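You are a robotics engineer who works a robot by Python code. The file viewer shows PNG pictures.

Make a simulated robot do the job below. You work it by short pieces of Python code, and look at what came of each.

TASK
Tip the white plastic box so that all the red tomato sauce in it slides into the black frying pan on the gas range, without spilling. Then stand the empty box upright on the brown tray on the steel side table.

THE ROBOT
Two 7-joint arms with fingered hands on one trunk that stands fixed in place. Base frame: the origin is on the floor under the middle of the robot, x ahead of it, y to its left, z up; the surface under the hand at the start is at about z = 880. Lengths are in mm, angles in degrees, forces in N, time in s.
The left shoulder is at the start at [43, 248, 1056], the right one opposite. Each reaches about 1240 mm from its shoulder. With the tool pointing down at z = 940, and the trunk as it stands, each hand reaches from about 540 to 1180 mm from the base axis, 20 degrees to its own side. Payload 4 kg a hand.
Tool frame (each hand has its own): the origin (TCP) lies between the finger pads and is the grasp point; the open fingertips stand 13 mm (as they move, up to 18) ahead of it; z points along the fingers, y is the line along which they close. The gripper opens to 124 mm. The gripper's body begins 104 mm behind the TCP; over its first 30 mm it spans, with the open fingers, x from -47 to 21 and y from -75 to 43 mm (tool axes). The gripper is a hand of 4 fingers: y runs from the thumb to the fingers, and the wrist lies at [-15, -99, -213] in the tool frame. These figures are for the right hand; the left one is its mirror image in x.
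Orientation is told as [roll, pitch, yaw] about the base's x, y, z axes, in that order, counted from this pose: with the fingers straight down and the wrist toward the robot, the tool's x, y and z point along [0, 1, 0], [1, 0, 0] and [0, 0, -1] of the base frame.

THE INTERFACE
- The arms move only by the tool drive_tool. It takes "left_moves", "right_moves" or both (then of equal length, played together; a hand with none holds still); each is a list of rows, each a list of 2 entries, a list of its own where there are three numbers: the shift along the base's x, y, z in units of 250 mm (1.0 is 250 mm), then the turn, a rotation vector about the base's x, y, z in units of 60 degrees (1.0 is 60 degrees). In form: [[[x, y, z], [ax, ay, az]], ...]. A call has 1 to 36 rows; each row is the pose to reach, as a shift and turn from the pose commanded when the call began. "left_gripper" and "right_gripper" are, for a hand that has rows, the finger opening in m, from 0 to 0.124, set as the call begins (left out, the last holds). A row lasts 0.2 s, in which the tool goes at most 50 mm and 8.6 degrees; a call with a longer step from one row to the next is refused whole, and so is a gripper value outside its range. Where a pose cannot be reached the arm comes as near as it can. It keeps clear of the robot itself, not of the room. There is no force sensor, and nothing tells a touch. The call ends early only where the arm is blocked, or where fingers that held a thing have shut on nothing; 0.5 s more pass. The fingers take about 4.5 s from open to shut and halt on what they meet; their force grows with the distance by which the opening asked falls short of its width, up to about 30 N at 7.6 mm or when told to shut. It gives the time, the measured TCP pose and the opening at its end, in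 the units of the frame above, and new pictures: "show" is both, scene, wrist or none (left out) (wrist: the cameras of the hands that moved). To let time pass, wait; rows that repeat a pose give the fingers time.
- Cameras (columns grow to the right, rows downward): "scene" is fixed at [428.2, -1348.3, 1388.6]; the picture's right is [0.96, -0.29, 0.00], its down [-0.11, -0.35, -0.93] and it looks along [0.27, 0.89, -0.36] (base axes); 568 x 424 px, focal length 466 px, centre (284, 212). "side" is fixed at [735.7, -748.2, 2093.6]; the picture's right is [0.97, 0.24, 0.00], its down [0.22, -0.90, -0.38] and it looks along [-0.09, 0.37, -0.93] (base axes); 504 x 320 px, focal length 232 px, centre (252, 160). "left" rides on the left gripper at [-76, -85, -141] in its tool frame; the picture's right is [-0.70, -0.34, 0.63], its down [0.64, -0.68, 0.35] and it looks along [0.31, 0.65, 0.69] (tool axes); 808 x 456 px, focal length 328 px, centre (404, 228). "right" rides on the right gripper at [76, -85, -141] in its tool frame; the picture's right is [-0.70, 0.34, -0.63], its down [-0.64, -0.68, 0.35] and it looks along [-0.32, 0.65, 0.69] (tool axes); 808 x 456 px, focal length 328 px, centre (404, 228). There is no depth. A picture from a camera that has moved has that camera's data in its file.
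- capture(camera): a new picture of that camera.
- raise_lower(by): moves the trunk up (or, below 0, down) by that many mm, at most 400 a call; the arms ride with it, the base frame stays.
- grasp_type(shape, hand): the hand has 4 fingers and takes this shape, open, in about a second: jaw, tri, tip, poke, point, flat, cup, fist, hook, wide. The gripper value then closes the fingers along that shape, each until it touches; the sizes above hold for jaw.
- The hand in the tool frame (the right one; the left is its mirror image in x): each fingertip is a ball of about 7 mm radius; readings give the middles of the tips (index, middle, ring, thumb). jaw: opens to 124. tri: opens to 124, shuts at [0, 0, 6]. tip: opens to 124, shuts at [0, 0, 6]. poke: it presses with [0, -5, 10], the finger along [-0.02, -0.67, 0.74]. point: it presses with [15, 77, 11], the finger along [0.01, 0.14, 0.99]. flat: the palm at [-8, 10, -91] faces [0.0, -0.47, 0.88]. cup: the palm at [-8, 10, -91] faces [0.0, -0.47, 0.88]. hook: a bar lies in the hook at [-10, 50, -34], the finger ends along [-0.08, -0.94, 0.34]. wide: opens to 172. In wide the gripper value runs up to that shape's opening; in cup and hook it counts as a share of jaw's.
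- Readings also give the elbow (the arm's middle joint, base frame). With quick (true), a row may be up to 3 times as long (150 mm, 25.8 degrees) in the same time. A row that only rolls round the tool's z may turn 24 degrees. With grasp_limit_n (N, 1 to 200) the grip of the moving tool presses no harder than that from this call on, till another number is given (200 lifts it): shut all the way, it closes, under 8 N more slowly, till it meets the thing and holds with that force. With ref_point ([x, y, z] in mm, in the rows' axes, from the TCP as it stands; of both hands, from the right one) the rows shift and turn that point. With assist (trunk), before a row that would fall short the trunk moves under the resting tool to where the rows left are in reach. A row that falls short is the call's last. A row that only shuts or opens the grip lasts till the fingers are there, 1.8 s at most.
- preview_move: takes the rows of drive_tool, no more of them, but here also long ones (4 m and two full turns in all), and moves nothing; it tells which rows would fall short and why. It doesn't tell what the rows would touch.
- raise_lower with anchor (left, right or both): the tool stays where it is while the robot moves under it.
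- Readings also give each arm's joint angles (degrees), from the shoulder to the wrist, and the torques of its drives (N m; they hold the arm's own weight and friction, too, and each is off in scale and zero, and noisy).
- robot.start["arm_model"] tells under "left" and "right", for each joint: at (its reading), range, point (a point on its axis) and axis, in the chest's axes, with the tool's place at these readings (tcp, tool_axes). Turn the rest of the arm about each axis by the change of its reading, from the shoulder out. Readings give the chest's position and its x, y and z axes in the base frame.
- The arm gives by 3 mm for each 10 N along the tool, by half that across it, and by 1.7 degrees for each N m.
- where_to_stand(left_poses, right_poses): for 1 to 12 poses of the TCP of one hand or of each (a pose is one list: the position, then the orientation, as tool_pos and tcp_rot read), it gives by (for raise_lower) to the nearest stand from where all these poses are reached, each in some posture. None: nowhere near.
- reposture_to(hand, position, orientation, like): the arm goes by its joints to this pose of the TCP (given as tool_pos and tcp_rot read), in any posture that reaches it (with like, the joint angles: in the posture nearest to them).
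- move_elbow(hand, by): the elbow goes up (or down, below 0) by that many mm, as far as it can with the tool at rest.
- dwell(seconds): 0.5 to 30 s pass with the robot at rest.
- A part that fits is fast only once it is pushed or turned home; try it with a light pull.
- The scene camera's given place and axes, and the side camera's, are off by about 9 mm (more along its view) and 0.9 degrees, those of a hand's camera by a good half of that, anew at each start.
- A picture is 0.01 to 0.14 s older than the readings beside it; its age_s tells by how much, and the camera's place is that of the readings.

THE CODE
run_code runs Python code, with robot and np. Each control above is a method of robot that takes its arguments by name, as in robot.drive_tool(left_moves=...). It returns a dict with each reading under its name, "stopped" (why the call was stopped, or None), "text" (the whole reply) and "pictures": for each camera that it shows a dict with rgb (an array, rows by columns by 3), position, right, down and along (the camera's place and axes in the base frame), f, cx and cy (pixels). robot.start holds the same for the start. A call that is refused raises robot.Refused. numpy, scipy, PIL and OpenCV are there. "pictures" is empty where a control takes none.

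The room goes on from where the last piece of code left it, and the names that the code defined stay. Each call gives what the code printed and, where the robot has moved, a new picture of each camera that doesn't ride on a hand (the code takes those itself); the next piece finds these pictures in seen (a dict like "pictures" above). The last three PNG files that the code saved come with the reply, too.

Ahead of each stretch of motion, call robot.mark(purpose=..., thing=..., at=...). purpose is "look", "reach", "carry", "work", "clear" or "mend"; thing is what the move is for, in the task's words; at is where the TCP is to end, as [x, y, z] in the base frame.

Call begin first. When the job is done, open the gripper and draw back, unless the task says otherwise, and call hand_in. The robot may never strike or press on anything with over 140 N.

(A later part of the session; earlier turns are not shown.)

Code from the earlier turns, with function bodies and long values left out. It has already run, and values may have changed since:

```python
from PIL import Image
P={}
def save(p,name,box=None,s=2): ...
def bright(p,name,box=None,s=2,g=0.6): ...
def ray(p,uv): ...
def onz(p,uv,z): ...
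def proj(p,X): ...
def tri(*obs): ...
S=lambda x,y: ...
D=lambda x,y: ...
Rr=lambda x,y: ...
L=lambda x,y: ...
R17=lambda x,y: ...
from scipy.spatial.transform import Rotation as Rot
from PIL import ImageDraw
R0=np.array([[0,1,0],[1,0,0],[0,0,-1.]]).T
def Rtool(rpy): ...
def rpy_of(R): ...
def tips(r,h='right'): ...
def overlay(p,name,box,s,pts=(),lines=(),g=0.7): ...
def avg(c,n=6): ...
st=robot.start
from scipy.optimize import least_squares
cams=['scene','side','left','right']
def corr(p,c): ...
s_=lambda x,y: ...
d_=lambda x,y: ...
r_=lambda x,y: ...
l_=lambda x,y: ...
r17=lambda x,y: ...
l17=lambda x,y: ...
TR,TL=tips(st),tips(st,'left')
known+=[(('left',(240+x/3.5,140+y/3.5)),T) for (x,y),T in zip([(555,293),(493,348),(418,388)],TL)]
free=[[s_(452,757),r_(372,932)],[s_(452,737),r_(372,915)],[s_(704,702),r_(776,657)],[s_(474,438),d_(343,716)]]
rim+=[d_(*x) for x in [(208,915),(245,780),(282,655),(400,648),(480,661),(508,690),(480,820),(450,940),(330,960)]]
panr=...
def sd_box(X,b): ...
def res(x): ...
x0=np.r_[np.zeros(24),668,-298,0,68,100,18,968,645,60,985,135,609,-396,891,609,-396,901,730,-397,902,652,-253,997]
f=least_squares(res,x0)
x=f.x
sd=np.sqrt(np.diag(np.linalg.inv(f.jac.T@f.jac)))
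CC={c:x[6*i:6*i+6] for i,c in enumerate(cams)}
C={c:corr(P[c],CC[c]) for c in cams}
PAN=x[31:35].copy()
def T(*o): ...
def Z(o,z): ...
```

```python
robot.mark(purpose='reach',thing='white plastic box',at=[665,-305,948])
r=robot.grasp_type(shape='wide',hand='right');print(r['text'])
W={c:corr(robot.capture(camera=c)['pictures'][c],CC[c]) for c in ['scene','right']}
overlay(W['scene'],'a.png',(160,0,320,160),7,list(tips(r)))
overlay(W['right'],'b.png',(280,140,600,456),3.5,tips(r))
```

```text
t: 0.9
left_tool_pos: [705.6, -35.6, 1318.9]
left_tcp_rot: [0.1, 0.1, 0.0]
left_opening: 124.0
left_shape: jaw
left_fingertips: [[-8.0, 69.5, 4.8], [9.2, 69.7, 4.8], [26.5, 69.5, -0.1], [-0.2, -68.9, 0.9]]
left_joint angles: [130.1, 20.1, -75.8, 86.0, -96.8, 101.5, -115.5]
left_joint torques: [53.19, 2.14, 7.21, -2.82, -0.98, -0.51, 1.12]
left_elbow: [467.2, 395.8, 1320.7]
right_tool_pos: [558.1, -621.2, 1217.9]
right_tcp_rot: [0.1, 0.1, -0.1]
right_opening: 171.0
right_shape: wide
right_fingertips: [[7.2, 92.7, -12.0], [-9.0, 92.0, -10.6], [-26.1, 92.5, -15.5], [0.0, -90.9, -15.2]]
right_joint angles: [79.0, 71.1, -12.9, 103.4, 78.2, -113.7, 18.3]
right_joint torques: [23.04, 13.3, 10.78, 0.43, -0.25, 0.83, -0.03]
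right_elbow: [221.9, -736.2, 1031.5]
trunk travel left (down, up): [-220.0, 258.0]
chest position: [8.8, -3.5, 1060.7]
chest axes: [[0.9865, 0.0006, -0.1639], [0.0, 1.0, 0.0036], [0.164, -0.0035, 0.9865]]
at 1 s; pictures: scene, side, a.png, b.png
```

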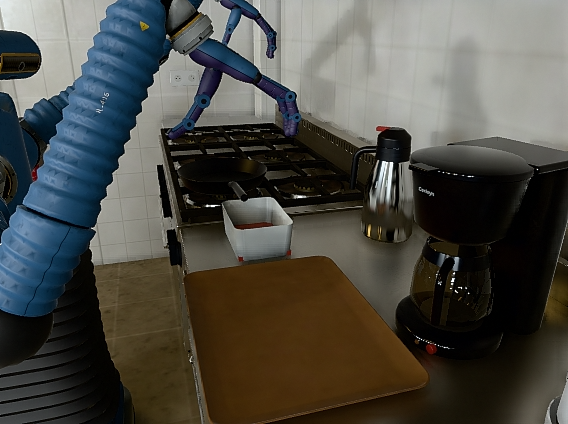

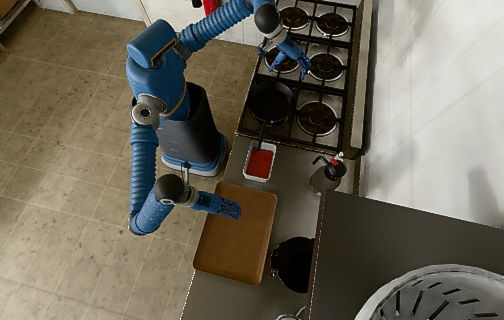

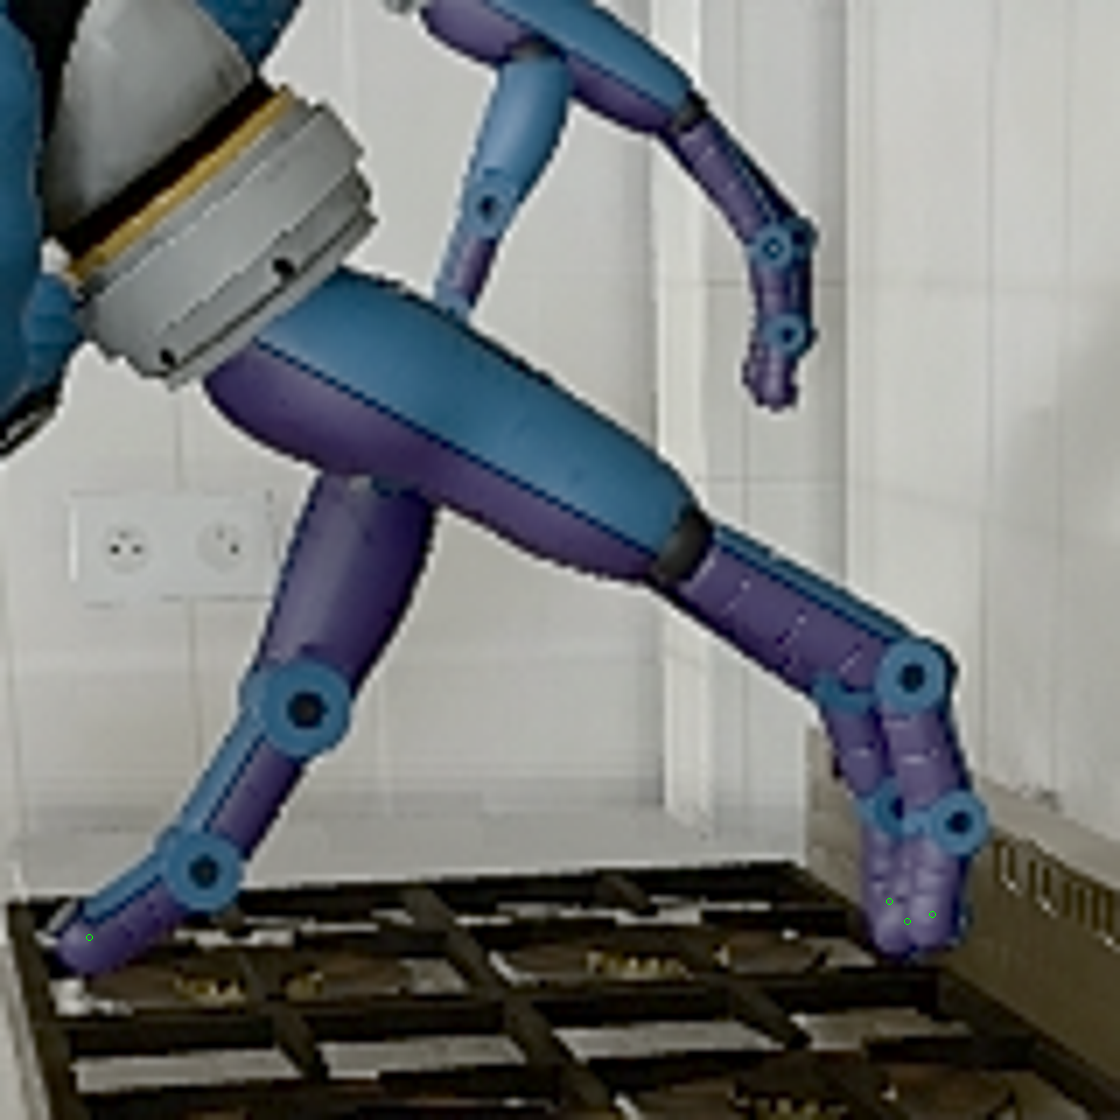

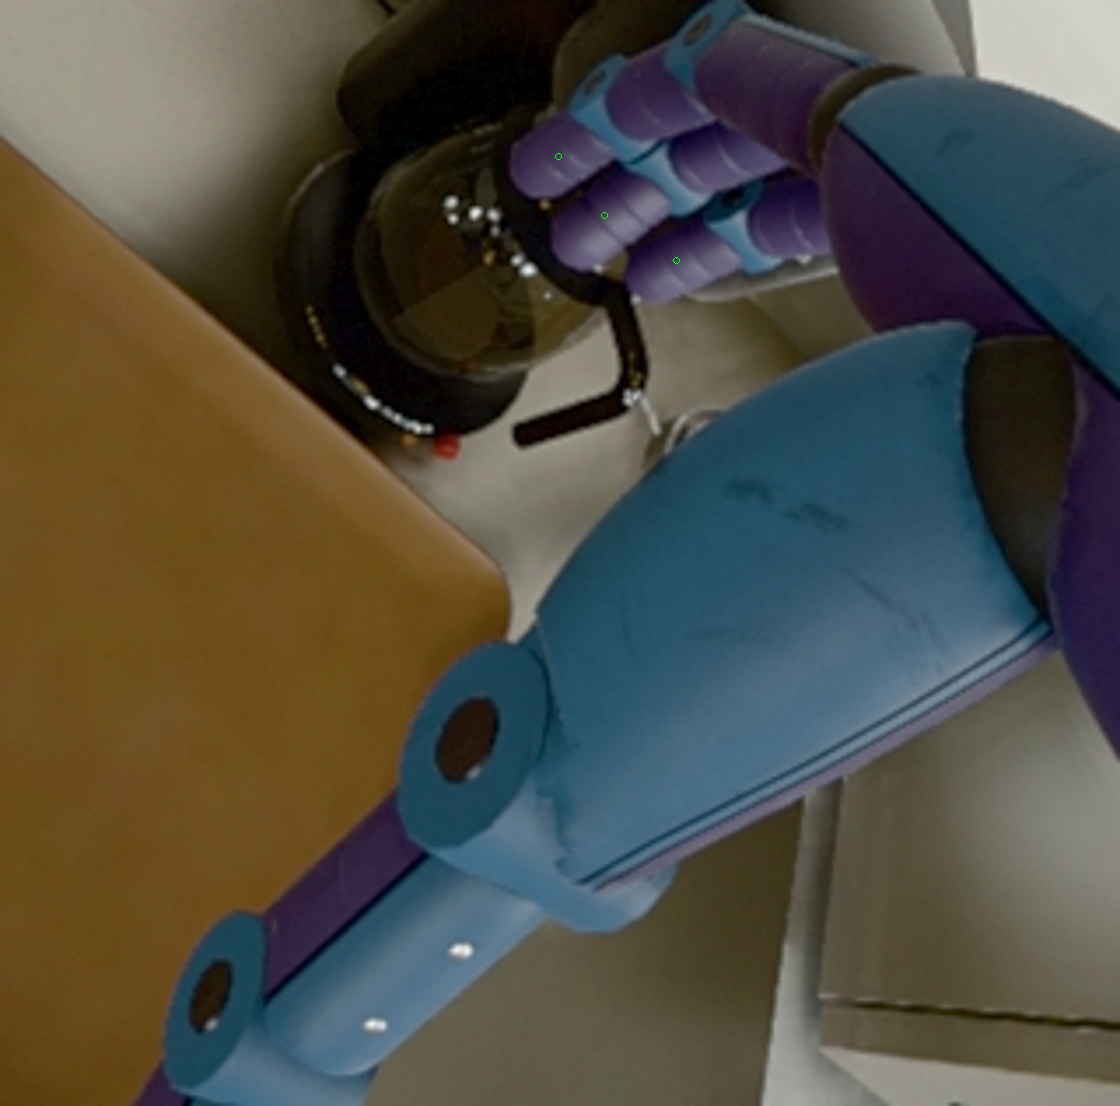

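```python
from scipy.spatial.transform import Slerp
def RX(a):return Rot.from_euler('x',a,degrees=True).as_matrix()
def RY(a):return Rot.from_euler('y',a,degrees=True).as_matrix()
def RZ(a):return Rot.from_euler('z',a,degrees=True).as_matrix()
cmd=[np.array([558.2,-621.4,1218.0]),Rtool([0.05,0.05,-0.05])]
def rows(poses):
    return [[list(map(float,(np.array(p)-cmd[0])/250)),list(map(float,Rot.from_matrix(R@cmd[1].T).as_rotvec(degrees=True)/60))] for p,R in poses]
Rg=RY(-30)@R0; pg=np.array([602.,-292,921]); print(np.round(Rg,2).tolist())
lip0=np.array([667.5,-201.5,964.6])
def pour(th,lip,yaw):
    Q=RZ(yaw)@RX(-th);return (np.array(lip)+Q@(pg-lip0),Q@Rg)
for yaw in [0,25,45]:
    path=[(pg+[0,-10,130],Rg),(pg,Rg),(pg+[75,-35,4],Rg),(pg+[75,-35,160],Rg),pour(0,[647,63,1110],yaw),pour(30,[647,63,1065],yaw),pour(55,[647,63,1030],yaw),pour(90,[647,63,1005],yaw),pour(120,[647,63,1005],yaw),pour(140,[647,63,1015],yaw),pour(60,[647,63,1050],yaw),pour(0,[647,63,1120],yaw),(np.array([600,-640,1060]),Rg),(np.array([590,-650,925]),Rg)]
    q=robot.preview_move(right_moves=rows(path));print(yaw,q['text'],[k for k in q])
# finger joints in tool frame
Rt=Rtool(r['right_tcp_rot']);pt=np.array(r['right_tool_pos'])
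def ontool(p,uv,xx):
    o,d=ray(p,uv);o=Rt.T@(o-pt);d=Rt.T@d;return o+d*(xx-o[0])/d[0]
for n,(x_,y_),xx in [('thumb MCP',(313,710),-11),('thumb IP',(250,890),-9),('ring PIP',(864,741),-42),('ring DIP',(881,893),-36),('ring MCP',(685,545),-44)]:
    print(n,ontool(C['scene'],(160+x_/7,y_/7),xx))
```

```text
[[0.0, 0.87, 0.5], [1.0, 0.0, 0.0], [0.0, 0.5, -0.87]]
0 right hand would fall short: row 2, 10, 11 (row 2: joint 4 at its end (1 is at the shoulder); short by 76.0 mm and 0.0 degrees; another posture of the arm reaches the last pose; with assist the robot looks for a place from which the rows are in reach)
right fingertips at the last pose, as now bent (base frame): [[663.0, -641.0, 984.0], [663.0, -658.0, 982.0], [660.0, -675.0, 987.0], [503.0, -649.0, 894.0]] ['stopped', 'text', 'right hand would fall short', 'right fingertips at the last pose, as now bent (base frame)', 'pictures']
25 right hand would fall short: row 2 (row 2: joint 4 at its end (1 is at the shoulder); short by 76.0 mm and 0.0 degrees; another posture of the arm reaches the last pose; with assist the robot looks for a place from which the rows are in reach)
right fingertips at the last pose, as now bent (base frame): [[663.0, -641.0, 984.0], [663.0, -658.0, 982.0], [660.0, -675.0, 987.0], [503.0, -649.0, 894.0]] ['stopped', 'text', 'right hand would fall short', 'right fingertips at the last pose, as now bent (base frame)', 'pictures']
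45 right hand would fall short: row 2 (row 2: joint 4 at its end (1 is at the shoulder); short by 76.0 mm and 0.0 degrees; another posture of the arm reaches the last pose; with assist the robot looks for a place from which the rows are in reach)
right fingertips at the last pose, as now bent (base frame): [[663.0, -641.0, 984.0], [663.0, -658.0, 982.0], [660.0, -675.0, 987.0], [503.0, -649.0, 894.0]] ['stopped', 'text', 'right hand would fall short', 'right fingertips at the last pose, as now bent (base frame)', 'pictures']
thumb MCP [-11.  -41.3 -63.5]
thumb IP [ -9.  -56.7 -25.6]
ring PIP [-42.   71.7 -57.2]
ring DIP [-36.   77.5 -23.1]
ring MCP [-44.   32.6 -98.7]
at 1 s; pictures: scene, side
```

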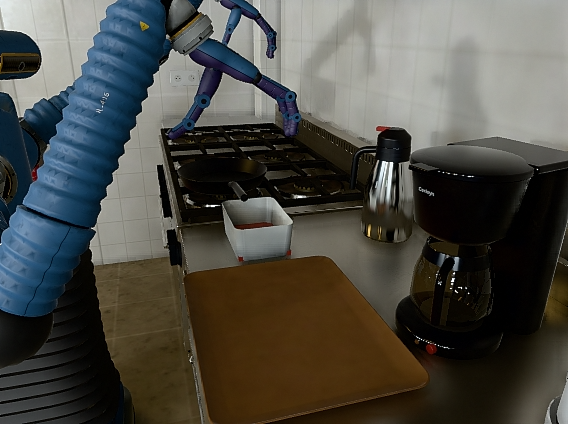

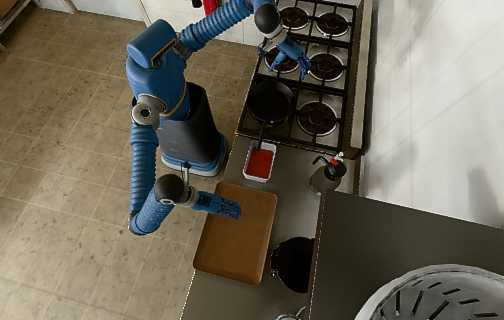

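```python
for pit in [15,20,25,30]:
    Rq=RY(-pit)@R0
    q=robot.preview_move(right_moves=rows([(pg+[0,-40,130],Rq)]+[(pg+[0,0,z],Rq) for z in [90,60,30,0]]));print(pit,q['right hand would fall short'])
def pl(ps):return [list(map(float,np.r_[p,rpy_of(R)])) for p,R in ps]
yaw=30
path=[(pg+[0,0,70],Rg),(pg,Rg),(pg+[75,-35,160],Rg),pour(0,[647,63,1110],yaw),pour(55,[647,63,1030],yaw),pour(90,[647,63,1005],yaw),pour(120,[647,63,1005],yaw),(np.array([590,-650,925]),Rg)]
print(robot.where_to_stand(right_poses=pl(path))['text'])
AM=st['arm_model']['right']
def fk(q,ch,A):
    R=np.eye(3);t=np.zeros(3);pts=[]
    for i in range(7):
        p=np.array(AM['point'][i]);pts.append(R@p+t)
        Q=Rot.from_rotvec(np.array(AM['axis'][i])*(q[i]-AM['at'][i]),degrees=True).as_matrix()
        t=R@(p-Q@p)+t;R=R@Q
    return ch+A@(R@np.array(AM['tcp'])+t),A@R@np.array(AM['tool_axes']).T,ch+np.array(pts)@A.T
lo,hi=np.array(AM['range']).T
def ik(p,R,q0,ch,A):
    def e(q):
        a,b,_=fk(q,ch,A);return np.r_[a-p,5*Rot.from_matrix(b@R.T).as_rotvec(degrees=True),.02*(q-q0)]
    s=least_squares(e,np.clip(q0,lo+.1,hi-.1),bounds=(lo,hi));return s.x,np.linalg.norm(s.fun[:6])
A=np.array(r['chest axes']).T
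for dz in [0,150]:
    ch=np.array(r['chest position'])+[0,0,dz];q=np.array(r['right_joint angles'])
    for p,R in path:
        q,e=ik(p,R,q,ch,A);pp=fk(q,ch,A)[2];print(dz,q,round(e,1),pp[3],pp[5])
```

```text
Traceback (most recent call last):
  File "code8", line 4, in <module>
    q=robot.preview_move(right_moves=rows([(pg+[0,-40,130],Rq)]+[(pg+[0,0,z],Rq) for z in [90,60,30,0]]));print(pit,q['right hand would fall short'])
                                                                                                                    ~^^^^^^^^^^^^^^^^^^^^^^^^^^^^^^^
KeyError: 'right hand would fall short'
at 1 s; pictures: scene, side
```

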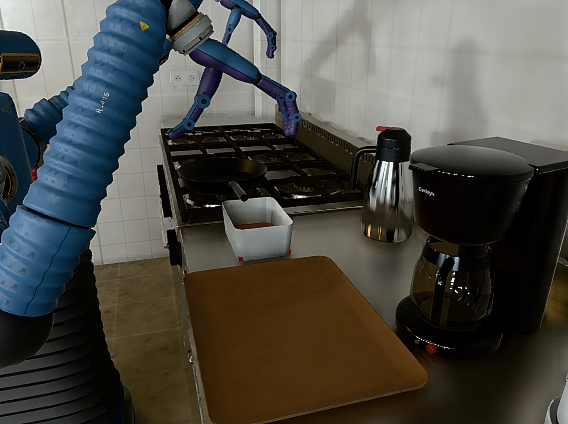

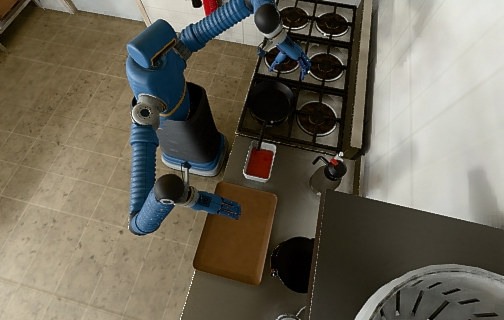

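```python
def prev(ps):return robot.preview_move(right_moves=rows(ps))['text'].split('\n')[0]
for pit in [15,20,25,30]:
    Rq=RY(-pit)@R0
    print(pit,prev([(pg+[0,-40,130],Rq)]+[(pg+[0,0,z],Rq) for z in [90,60,30,0]]))
def pl(ps):return [list(map(float,np.r_[p,rpy_of(R)])) for p,R in ps]
yaw=30
path=[(pg+[0,0,70],Rg),(pg,Rg),(pg+[75,-35,160],Rg),pour(0,[647,63,1110],yaw),pour(55,[647,63,1030],yaw),pour(90,[647,63,1005],yaw),pour(120,[647,63,1005],yaw),(np.array([590,-650,925]),Rg)]
print(robot.where_to_stand(right_poses=pl(path))['text'])
AM=st['arm_model']['right']
def fk(q,ch,A):
    R=np.eye(3);t=np.zeros(3);pts=[]
    for i in range(7):
        p=np.array(AM['point'][i]);pts.append(R@p+t)
        Q=Rot.from_rotvec(np.array(AM['axis'][i])*(q[i]-AM['at'][i]),degrees=True).as_matrix()
        t=R@(p-Q@p)+t;R=R@Q
    return ch+A@(R@np.array(AM['tcp'])+t),A@R@np.array(AM['tool_axes']).T,ch+np.array(pts)@A.T
lo,hi=np.array(AM['range']).T
def ik(p,R,q0,ch,A):
    def e(q):
        a,b,_=fk(q,ch,A);return np.r_[a-p,5*Rot.from_matrix(b@R.T).as_rotvec(degrees=True),.02*(q-q0)]
    s=least_squares(e,np.clip(q0,lo+.1,hi-.1),bounds=(lo,hi));return s.x,np.linalg.norm(s.fun[:6])
A=np.array(r['chest axes']).T
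for dz in [0,150]:
    ch=np.array(r['chest position'])+[0,0,dz];q=np.array(r['right_joint angles'])
    for p,R in path:
        q,e=ik(p,R,q,ch,A);pp=fk(q,ch,A)[2];print(dz,q,round(e,1),pp[3],pp[5])
```

```text
15 every row is in reach
20 every row is in reach
25 every row is in reach
30 right hand would fall short: row 3, 4, 5 (row 3: joint 4 at its end (1 is at the shoulder); short by 21.0 mm and 0.0 degrees; the last pose is in reach with the trunk moved by 50.0 mm; with assist the robot looks for a place from which the rows are in reach)
by: 100.0
0 [ 47.9  53.2 -17.5 144.   32.3 -92.2  48.9] 2.4 [ 270.9 -657.3  828.2] [ 412.1 -307.5 1127.3]
0 [ 36.9  53.1 -16.9 144.   24.9 -85.4  48.7] 8.3 [ 223.6 -657.   788.6] [ 418.6 -309.2 1058.5]
0 [ 60.1  49.3 -16.9 131.5  38.2 -93.4  40.2] 0.0 [ 334.7 -635.   864.8] [ 484.5 -341.9 1216.1]
0 [ 68.1  28.3 -32.4 133.2  41.  -90.8  36.8] 0.0 [ 459.2 -477.3  842.3] [ 476.3 -157.3 1201.5]
0 [  84.7   29.7  -58.8  137.1   18.7 -100.1    8.9] 0.0 [ 500.3 -478.1  958.2] [ 416.3  -53.4 1168.9]
0 [  95.6   25.3  -78.8  138.     2.6 -105.6   -9.2] 0.0 [ 528.  -437.6 1033.7] [ 377.8   13.3 1110.5]
0 [ 104.9   20.2  -95.5  137.5   -8.8 -108.   -24.9] 0.0 [ 541.4 -393.5 1102.8] [ 357.6   48.4 1050.6]
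0 [ 121.2  108.1 -106.3  122.3   61.6  -33.9   27.4] 0.0 [ -71.8 -752.9  998.9] [ 397.5 -664.9 1060.1]
150 [ 23.7  50.9 -15.7 144.   14.3 -77.7  48.2] 0.7 [ 161.3 -644.9  890.1] [ 410.3 -307.1 1126.1]
150 [ 15.4  49.9 -17.  141.5   6.2 -70.   49.7] 0.0 [ 115.  -638.8  869.3] [ 409.5 -306.9 1056.1]
150 [ 38.9  50.7 -14.9 135.   26.5 -80.3  42.2] 0.0 [ 240.7 -644.2  931.6] [ 484.5 -341.9 1216.1]
150 [ 49.9  31.  -34.7 136.2  28.7 -79.3  33. ] 0.0 [ 363.8 -497.9  880.4] [ 476.3 -157.3 1201.5]
150 [ 64.   30.4 -61.  138.7  -1.3 -92.6   4.9] 0.0 [ 433.  -483.5  953.2] [ 416.4  -53.4 1168.9]
150 [ 72.5  26.  -80.5 137.1 -21.2 -99.2 -15.5] 0.0 [ 477.6 -443.3  995.1] [ 377.8   13.3 1110.5]
150 [  79.6   22.   -95.8  134.   -34.4 -101.6  -33.8] 0.0 [ 509.  -408.4 1036.6] [ 357.6   48.4 1050.6]
150 [ 108.3  105.6 -115.2  119.7   25.6  -18.1   58.9] 0.0 [ -61.  -757.5 1174. ] [ 397.5 -664.9 1060.1]
at 1 s; pictures: scene, side
```

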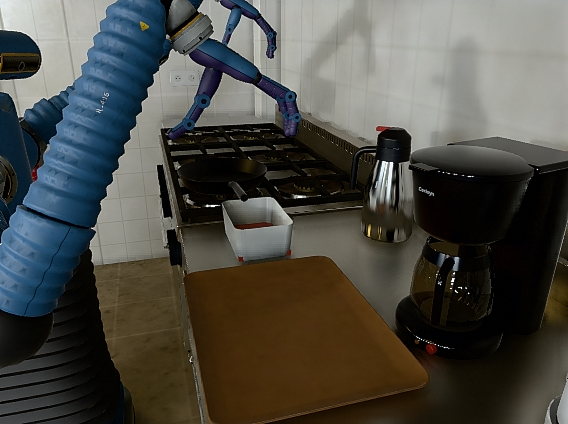

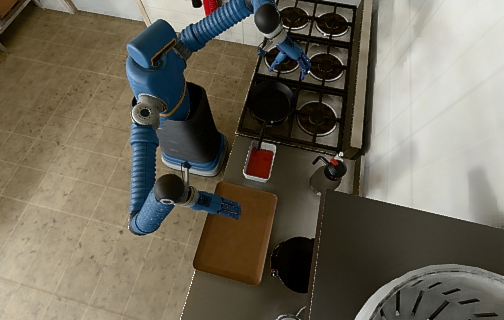

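```python
robot.mark(purpose='reach',thing='white plastic box',at=[602,-292,921])
r=robot.raise_lower(by=220,anchor='both');print(r['text'])
cmd=[np.array(r['right_tool_pos']),Rtool(r['right_tcp_rot'])]
for yaw in [0,15,30,45]:
    path=[(pg+[0,-30,130],Rg),(pg+[0,0,80],Rg),(pg+[0,0,40],Rg),(pg,Rg),(pg+[75,-35,4],Rg),(pg+[75,-35,160],Rg),pour(0,[647,63,1110],yaw),pour(30,[647,63,1065],yaw),pour(55,[647,63,1030],yaw),pour(90,[647,63,1005],yaw),pour(120,[647,63,1005],yaw),pour(140,[647,63,1015],yaw),pour(60,[647,63,1050],yaw),pour(0,[647,63,1120],yaw),(np.array([600,-640,1060]),Rg),(np.array([590,-650,925]),Rg)]
    print(yaw,prev(path))
```

```text
t: 8.3
left_tool_pos: [706.6, -35.5, 1318.2]
left_tcp_rot: [0.1, 0.1, 0.0]
left_opening: 124.0
left_shape: jaw
left_fingertips: [[-8.0, 69.5, 4.8], [9.2, 69.7, 4.8], [26.5, 69.5, -0.1], [-0.2, -68.9, 0.9]]
left_joint angles: [109.9, 25.5, -85.9, 100.9, -106.1, 89.5, -105.0]
left_joint torques: [57.48, 1.47, 9.98, -2.36, -1.07, -0.24, 1.23]
left_elbow: [465.6, 441.0, 1449.9]
right_tool_pos: [558.3, -621.5, 1217.7]
right_tcp_rot: [0.1, 0.1, -0.1]
right_opening: 171.3
right_shape: wide
right_fingertips: [[7.2, 92.7, -12.0], [-8.8, 92.0, -12.1], [-25.8, 93.7, -17.0], [0.0, -90.9, -15.2]]
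right_joint angles: [13.7, 74.1, 17.6, 114.2, 73.9, -89.8, 18.6]
right_joint torques: [18.68, 38.59, 15.62, 1.36, -0.13, 0.89, 0.07]
right_elbow: [75.0, -751.9, 1166.2]
trunk travel left (down, up): [-440.0, 38.0]
chest position: [-24.7, -3.1, 1282.3]
chest axes: [[1.0, 0.0, -0.008], [0.0, 1.0, 0.0035], [0.008, -0.0035, 1.0]]
0 every row is in reach
15 every row is in reach
30 every row is in reach
45 every row is in reach
at 8 s; pictures: scene, side
```

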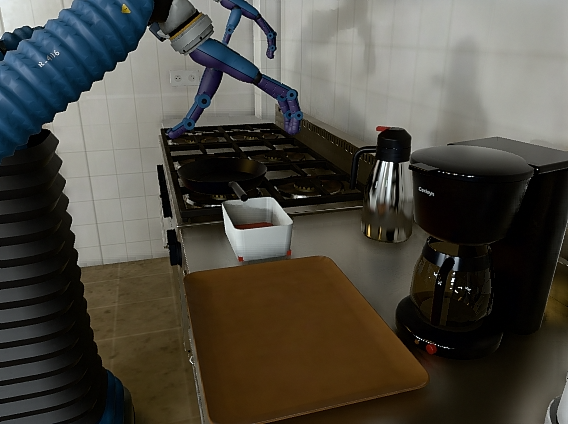

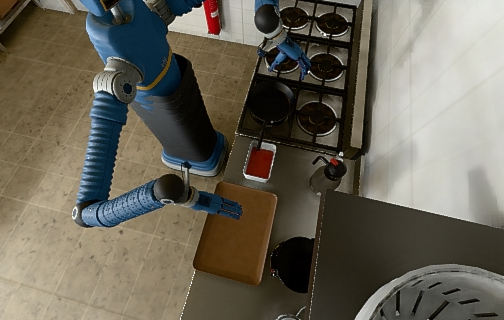

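```python
from scipy.interpolate import CubicSpline,PchipInterpolator
def drive(ps,grip=None,show='both',**k):
    global cmd,r
    a=dict(right_moves=rows(ps),show=show,**k)
    if grip is not None:a['right_gripper']=grip
    r=robot.drive_tool(**a)
    cmd=[np.array(ps[-1][0],float),ps[-1][1]]
    print({k:v for k,v in r.items() if k not in('text','pictures') and not k.startswith('left')})
    return r
def ease(n):
    t=np.arange(1,n+1)/n;return t*t*(3-2*t)
def bez(pts,R1,n):
    from math import comb
    pts=np.array([cmd[0]]+list(pts),float);m=len(pts)-1
    sl=Slerp([0,1],Rot.from_matrix([cmd[1],R1]))
    return [(sum(comb(m,i)*s**i*(1-s)**(m-i)*pts[i] for i in range(m+1)),sl(min(s,1)).as_matrix()) for s in ease(n)]
def pic(c):return corr(robot.capture(camera=c)['pictures'][c],CC[c])
def rrect(a,b,rad,z,n=8):
    o=[]
    for k,(sx,sy) in enumerate([(1,1),(-1,1),(-1,-1),(1,-1)]):
        for t in np.linspace(k*90,k*90+90,n):
            o.append([sx*(a-rad)+rad*np.cos(np.radians(t)),sy*(b-rad)+rad*np.sin(np.radians(t)),z])
    return np.array(o+[o[0]])
RIM=rrect(68.8,99.4,19,0);BOT=rrect(62.5,93.5,17,-84)
bc=np.array([667.5,-300.9,964.6])
panc=np.array([[PAN[0]+PAN[3]*np.cos(t),PAN[1]+PAN[3]*np.sin(t),PAN[2]] for t in np.linspace(0,2*np.pi,60)])
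robot.mark(purpose='reach',thing='white plastic box',at=[602,-294,921])
drive(bez([[580,-420,1190],[597,-305,1100],[597,-300,1010]],Rg,20),grip=0.038)
V1={c:pic(c) for c in cams};r1=r
H=np.array([[646.9,-73.5,967.4],[647.9,-264,991]])
overlay(V1['right'],'a.png',None,1.8,tips(r),[RIM+bc,H])
overlay(V1['scene'],'b.png',(150,110,370,290),5,tips(r),[RIM+bc,BOT+bc,H,panc])
```

```text
{'stopped': None, 't': 13.3, 'right_tool_pos': [595.0, -298.6, 1011.7], 'right_tcp_rot': [-0.4, -29.8, 0.1], 'right_opening': 38.7, 'right_shape': 'wide', 'right_fingertips': [[7.7, 26.6, 4.9], [-9.1, 26.0, 3.9], [-24.9, 27.0, -0.1], [-0.1, -27.4, 7.2]], 'right_joint angles': [12.2, 52.5, -20.0, 139.7, 8.9, -70.7, 51.4], 'right_joint torques': [19.07, 23.24, 12.49, 8.78, -0.78, 0.69, -0.02], 'right_elbow': [110.5, -654.0, 969.1], "right joints allow a turn about the tool's z of": [90.0, -270.0], 'trunk travel left (down, up)': [-440.0, 38.0], 'chest position': [-24.0, -4.4, 1284.0], 'chest axes': [[1.0, 0.0, -0.0081], [0.0, 1.0, 0.002], [0.0081, -0.002, 1.0]]}
at 13 s; pictures: scene, side, a.png, b.png
```

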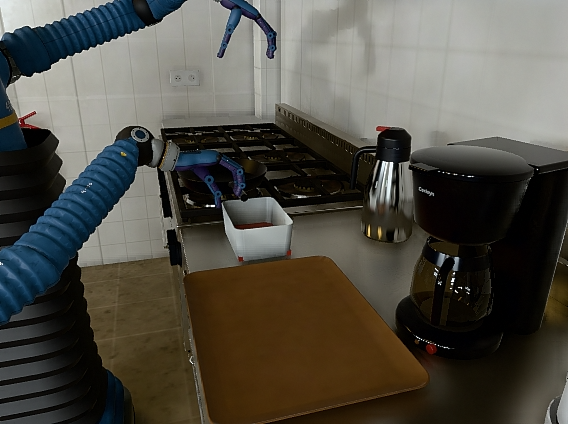

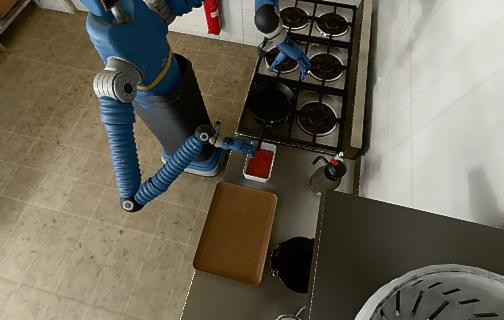

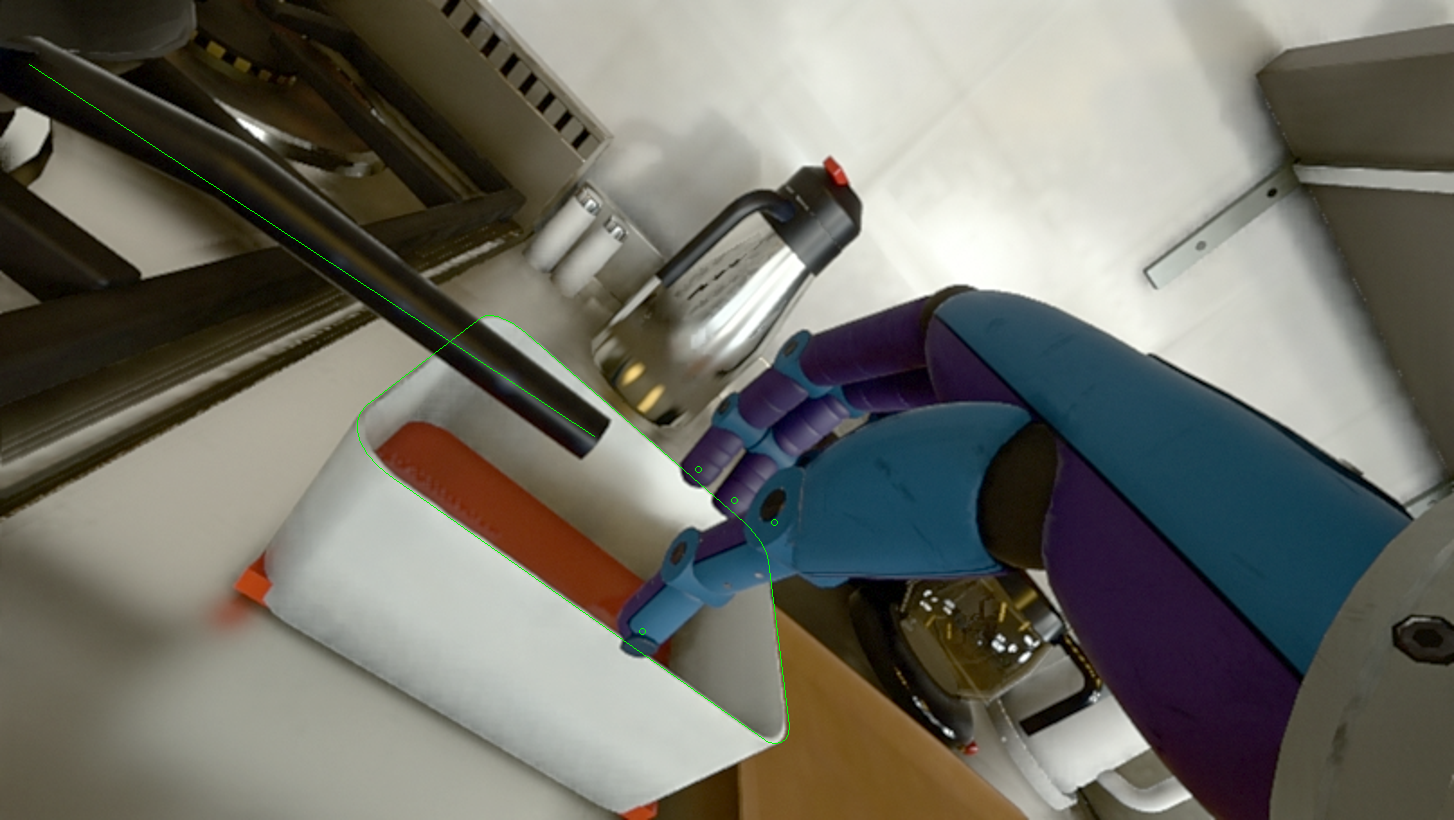

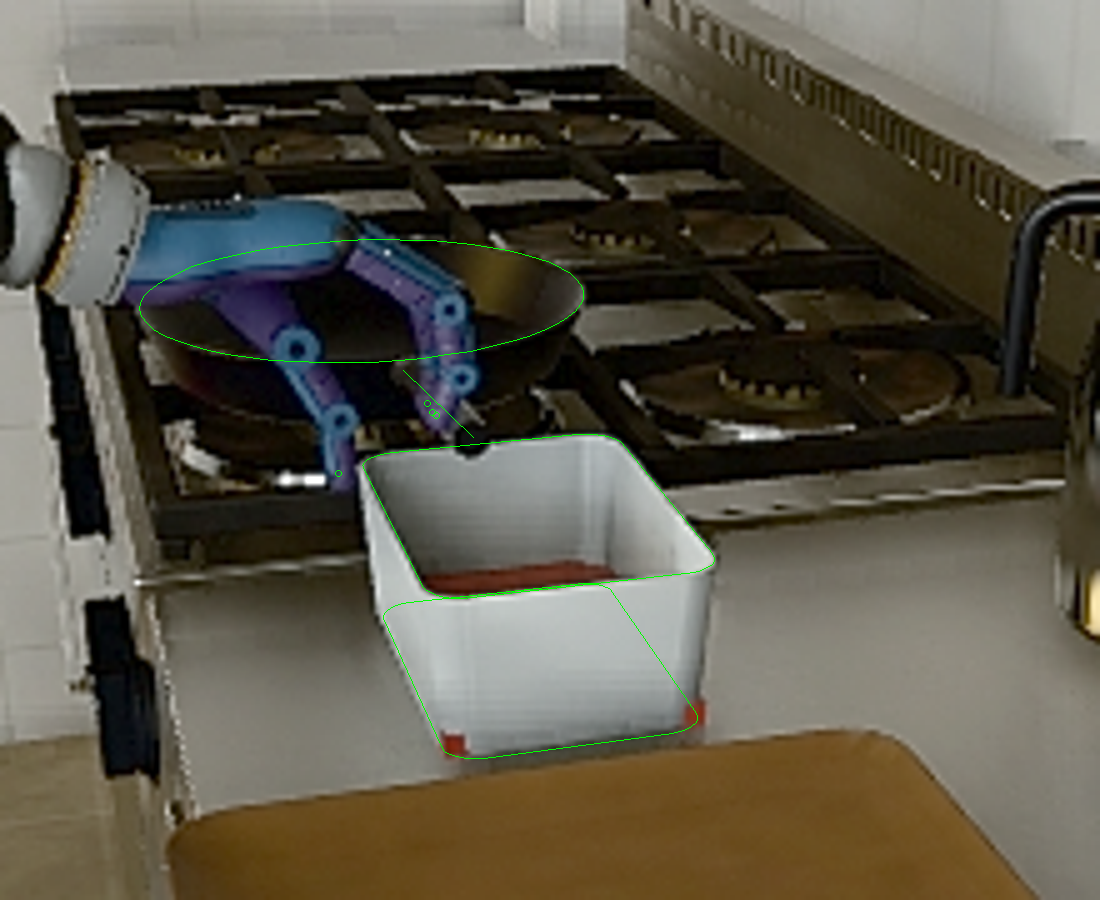

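```python
robot.mark(purpose='reach',thing='white plastic box',at=[600,-294,921])
drive(bez([[602,-295.5,919.5]],Rg,7),show='none')
if r['stopped'] is None and abs(r['right_tool_pos'][2]-921)<4:
    drive([tuple(cmd)]*2,grip=0.0,show='none')
V2={c:pic(c) for c in cams};r2=r
overlay(V2['right'],'a.png',None,1.8,tips(r),[RIM+bc,BOT+bc,H])
overlay(V2['scene'],'b.png',(150,110,370,290),5,tips(r),[RIM+bc,BOT+bc,H,panc])
```

```text
{'stopped': None, 't': 15.2, 'right_tool_pos': [600.0, -293.0, 921.2], 'right_tcp_rot': [-0.4, -29.8, 0.2], 'right_opening': 38.7, 'right_shape': 'wide', 'right_fingertips': [[7.7, 26.6, 4.9], [-9.1, 26.0, 3.9], [-24.9, 27.0, -0.1], [-0.1, -27.4, 7.2]], 'right_joint angles': [4.9, 49.4, -22.6, 134.4, -1.1, -62.1, 53.2], 'right_joint torques': [16.18, 22.72, 12.08, 10.61, -0.82, 0.81, 0.01], 'right_elbow': [73.2, -631.4, 938.7], "right joints allow a turn about the tool's z of": [100.0, -280.0], 'trunk travel left (down, up)': [-440.0, 38.0], 'chest position': [-24.2, -2.4, 1283.8], 'chest axes': [[1.0, 0.0, -0.0079], [0.0, 1.0, 0.0019], [0.0079, -0.0019, 1.0]]}
{'stopped': None, 't': 17.9, 'right_tool_pos': [600.7, -294.2, 920.5], 'right_tcp_rot': [0.0, -29.7, 0.1], 'right_opening': 0.0, 'right_shape': 'wide', 'right_fingertips': [[7.5, 6.2, 4.9], [-7.5, 4.5, 5.2], [-26.9, 7.4, 0.0], [-0.3, -7.5, 6.5]], 'right_joint angles': [4.9, 49.3, -22.6, 134.3, -1.0, -62.1, 53.2], 'right_joint torques': [18.63, 21.43, 12.92, 12.2, -1.15, 1.1, 0.1], 'right_elbow': [73.8, -632.2, 940.5], "right joints allow a turn about the tool's z of": [100.0, -280.0], 'trunk travel left (down, up)': [-440.0, 38.0], 'chest position': [-24.2, -2.5, 1283.7], 'chest axes': [[1.0, 0.0, -0.0079], [0.0, 1.0, 0.0021], [0.0079, -0.0021, 1.0]]}
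at 18 s; pictures: scene, side, a.png, b.png
```

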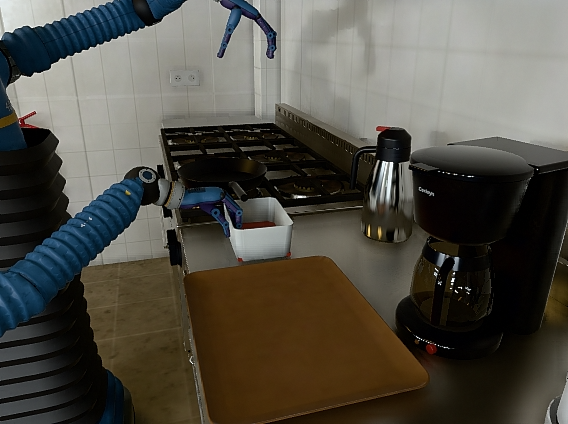

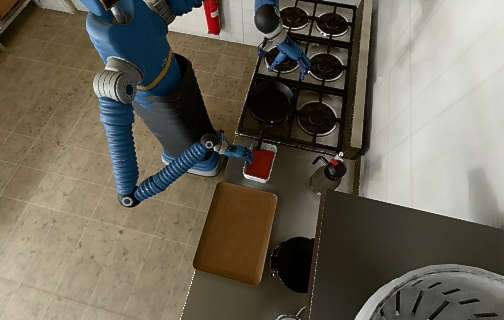

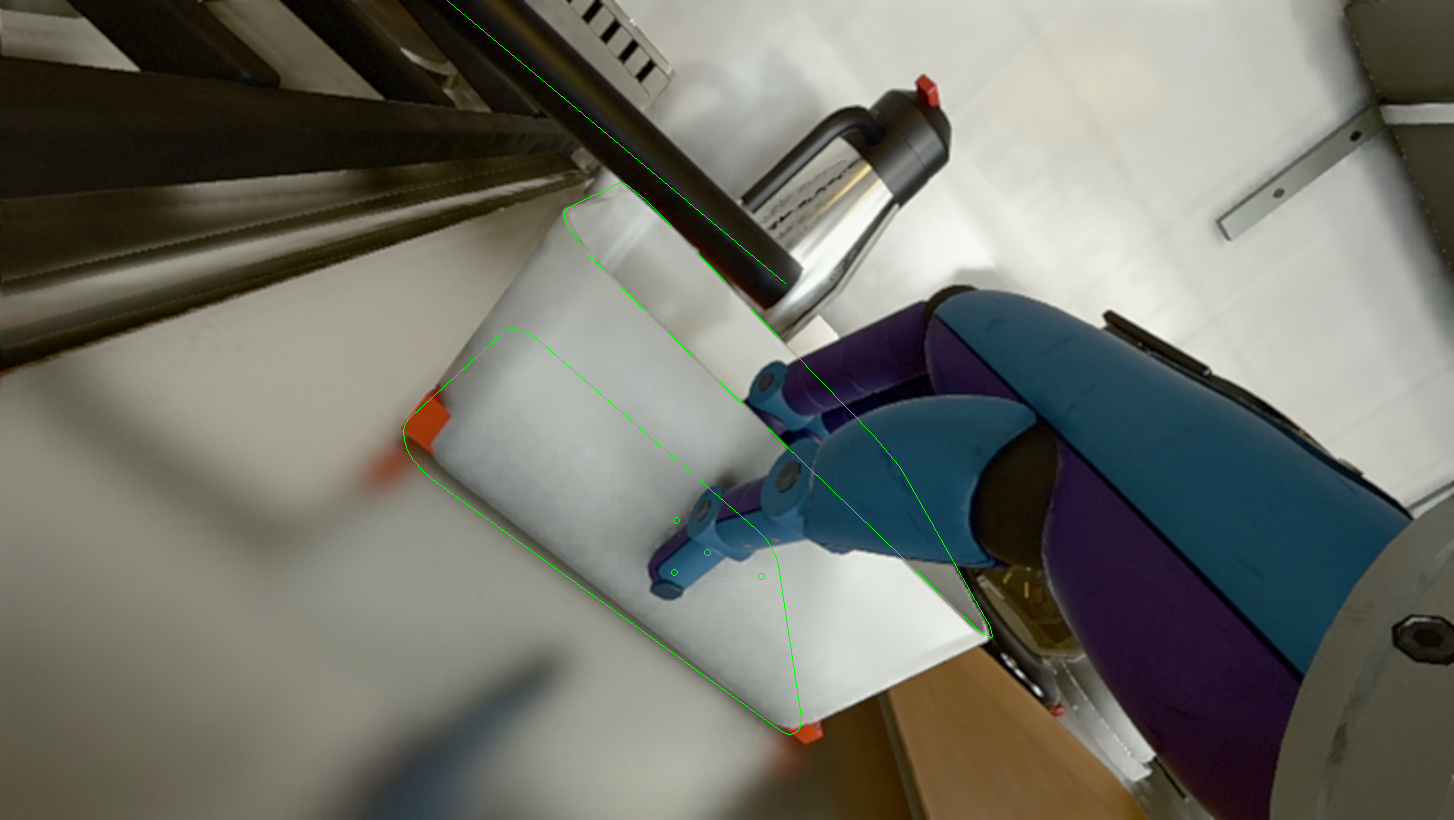

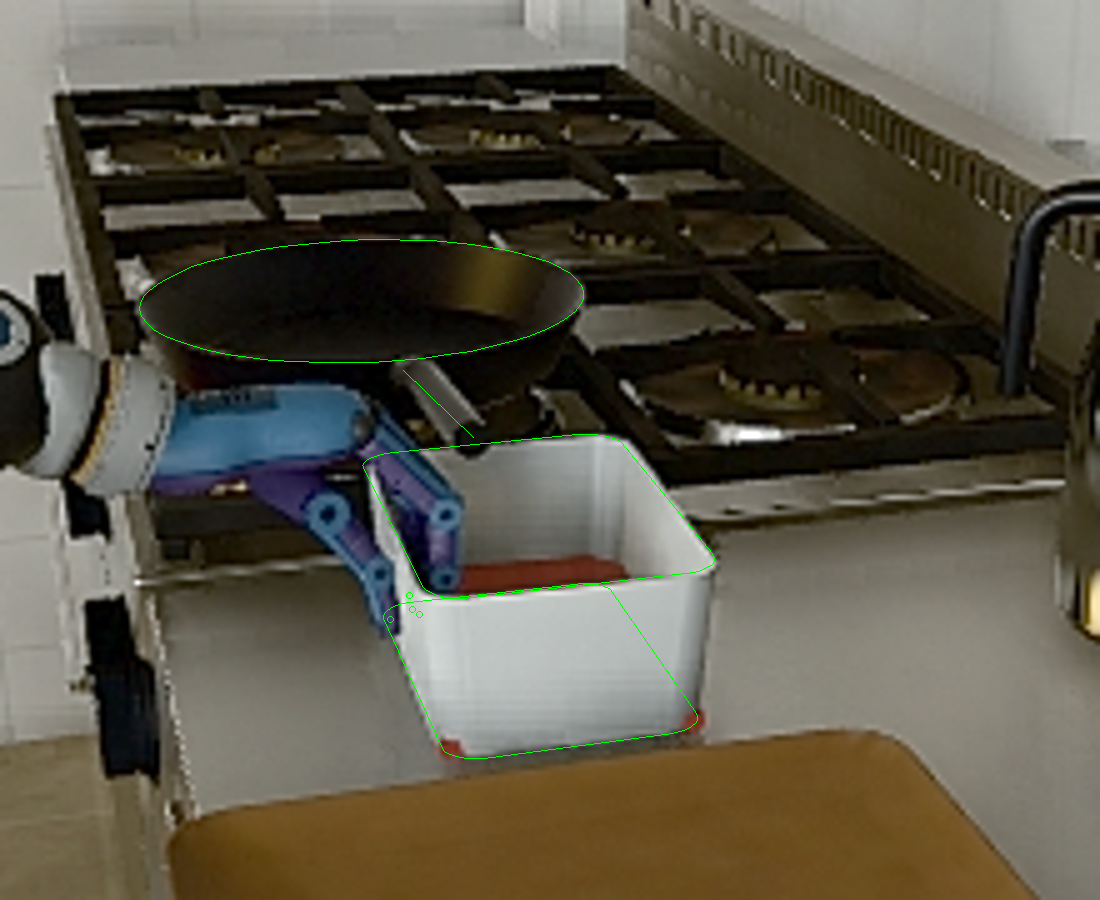

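```python
def spl(wps,n,e=True):
    ps=np.array([cmd[0]]+[w[0] for w in wps],float);Rs=[cmd[1]]+[w[1] for w in wps]
    rv=np.array([Rot.from_matrix(R@cmd[1].T).as_rotvec(degrees=True) for R in Rs])
    d=np.r_[0,np.cumsum(np.hypot(np.linalg.norm(np.diff(ps,axis=0),axis=1),4*np.linalg.norm(np.diff(rv,axis=0),axis=1)))];d/=d[-1]
    f=PchipInterpolator(d,np.c_[ps,rv])
    return [(v[:3],Rot.from_rotvec(v[3:],degrees=True).as_matrix()@cmd[1]) for v in f(ease(n) if e else np.arange(1,n+1)/n)]
robot.mark(purpose='carry',thing='white plastic box',at=[686,-321,955])
g0=cmd[0].copy()
drive(spl([(g0+[2,-10,6],Rg),(g0+[22,-25,7],Rg),(g0+[72,-27,8],Rg),(g0+[85,-27,35],Rg)],14),show='none')
V3={c:pic(c) for c in cams};r3=r
sh=np.array(r['right_tool_pos'])-r2['right_tool_pos']
overlay(V3['right'],'a.png',None,1.8,tips(r),[RIM+bc+sh,BOT+bc+sh,H])
overlay(V3['scene'],'b.png',(150,110,370,290),5,tips(r),[RIM+bc+sh,BOT+bc+sh,H,panc])
```

```text
{'stopped': None, 't': 21.0, 'right_tool_pos': [686.2, -321.0, 956.6], 'right_tcp_rot': [-0.3, -30.0, 0.2], 'right_opening': 0.0, 'right_shape': 'wide', 'right_fingertips': [[7.9, 6.0, 4.5], [-10.5, 4.7, 6.3], [-24.9, 8.0, -0.1], [-0.3, -7.5, 6.5]], 'right_joint angles': [15.9, 49.0, -23.5, 126.0, 7.7, -60.5, 48.6], 'right_joint torques': [25.24, 23.32, 15.76, 11.22, -1.3, 1.5, 0.07], 'right_elbow': [137.1, -631.6, 957.2], "right joints allow a turn about the tool's z of": [110.0, -240.0], 'trunk travel left (down, up)': [-440.0, 38.0], 'chest position': [-23.4, -2.3, 1282.7], 'chest axes': [[1.0, 0.0, -0.0088], [0.0, 1.0, 0.0021], [0.0088, -0.0021, 1.0]]}
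at 21 s; pictures: scene, side, a.png, b.png
```

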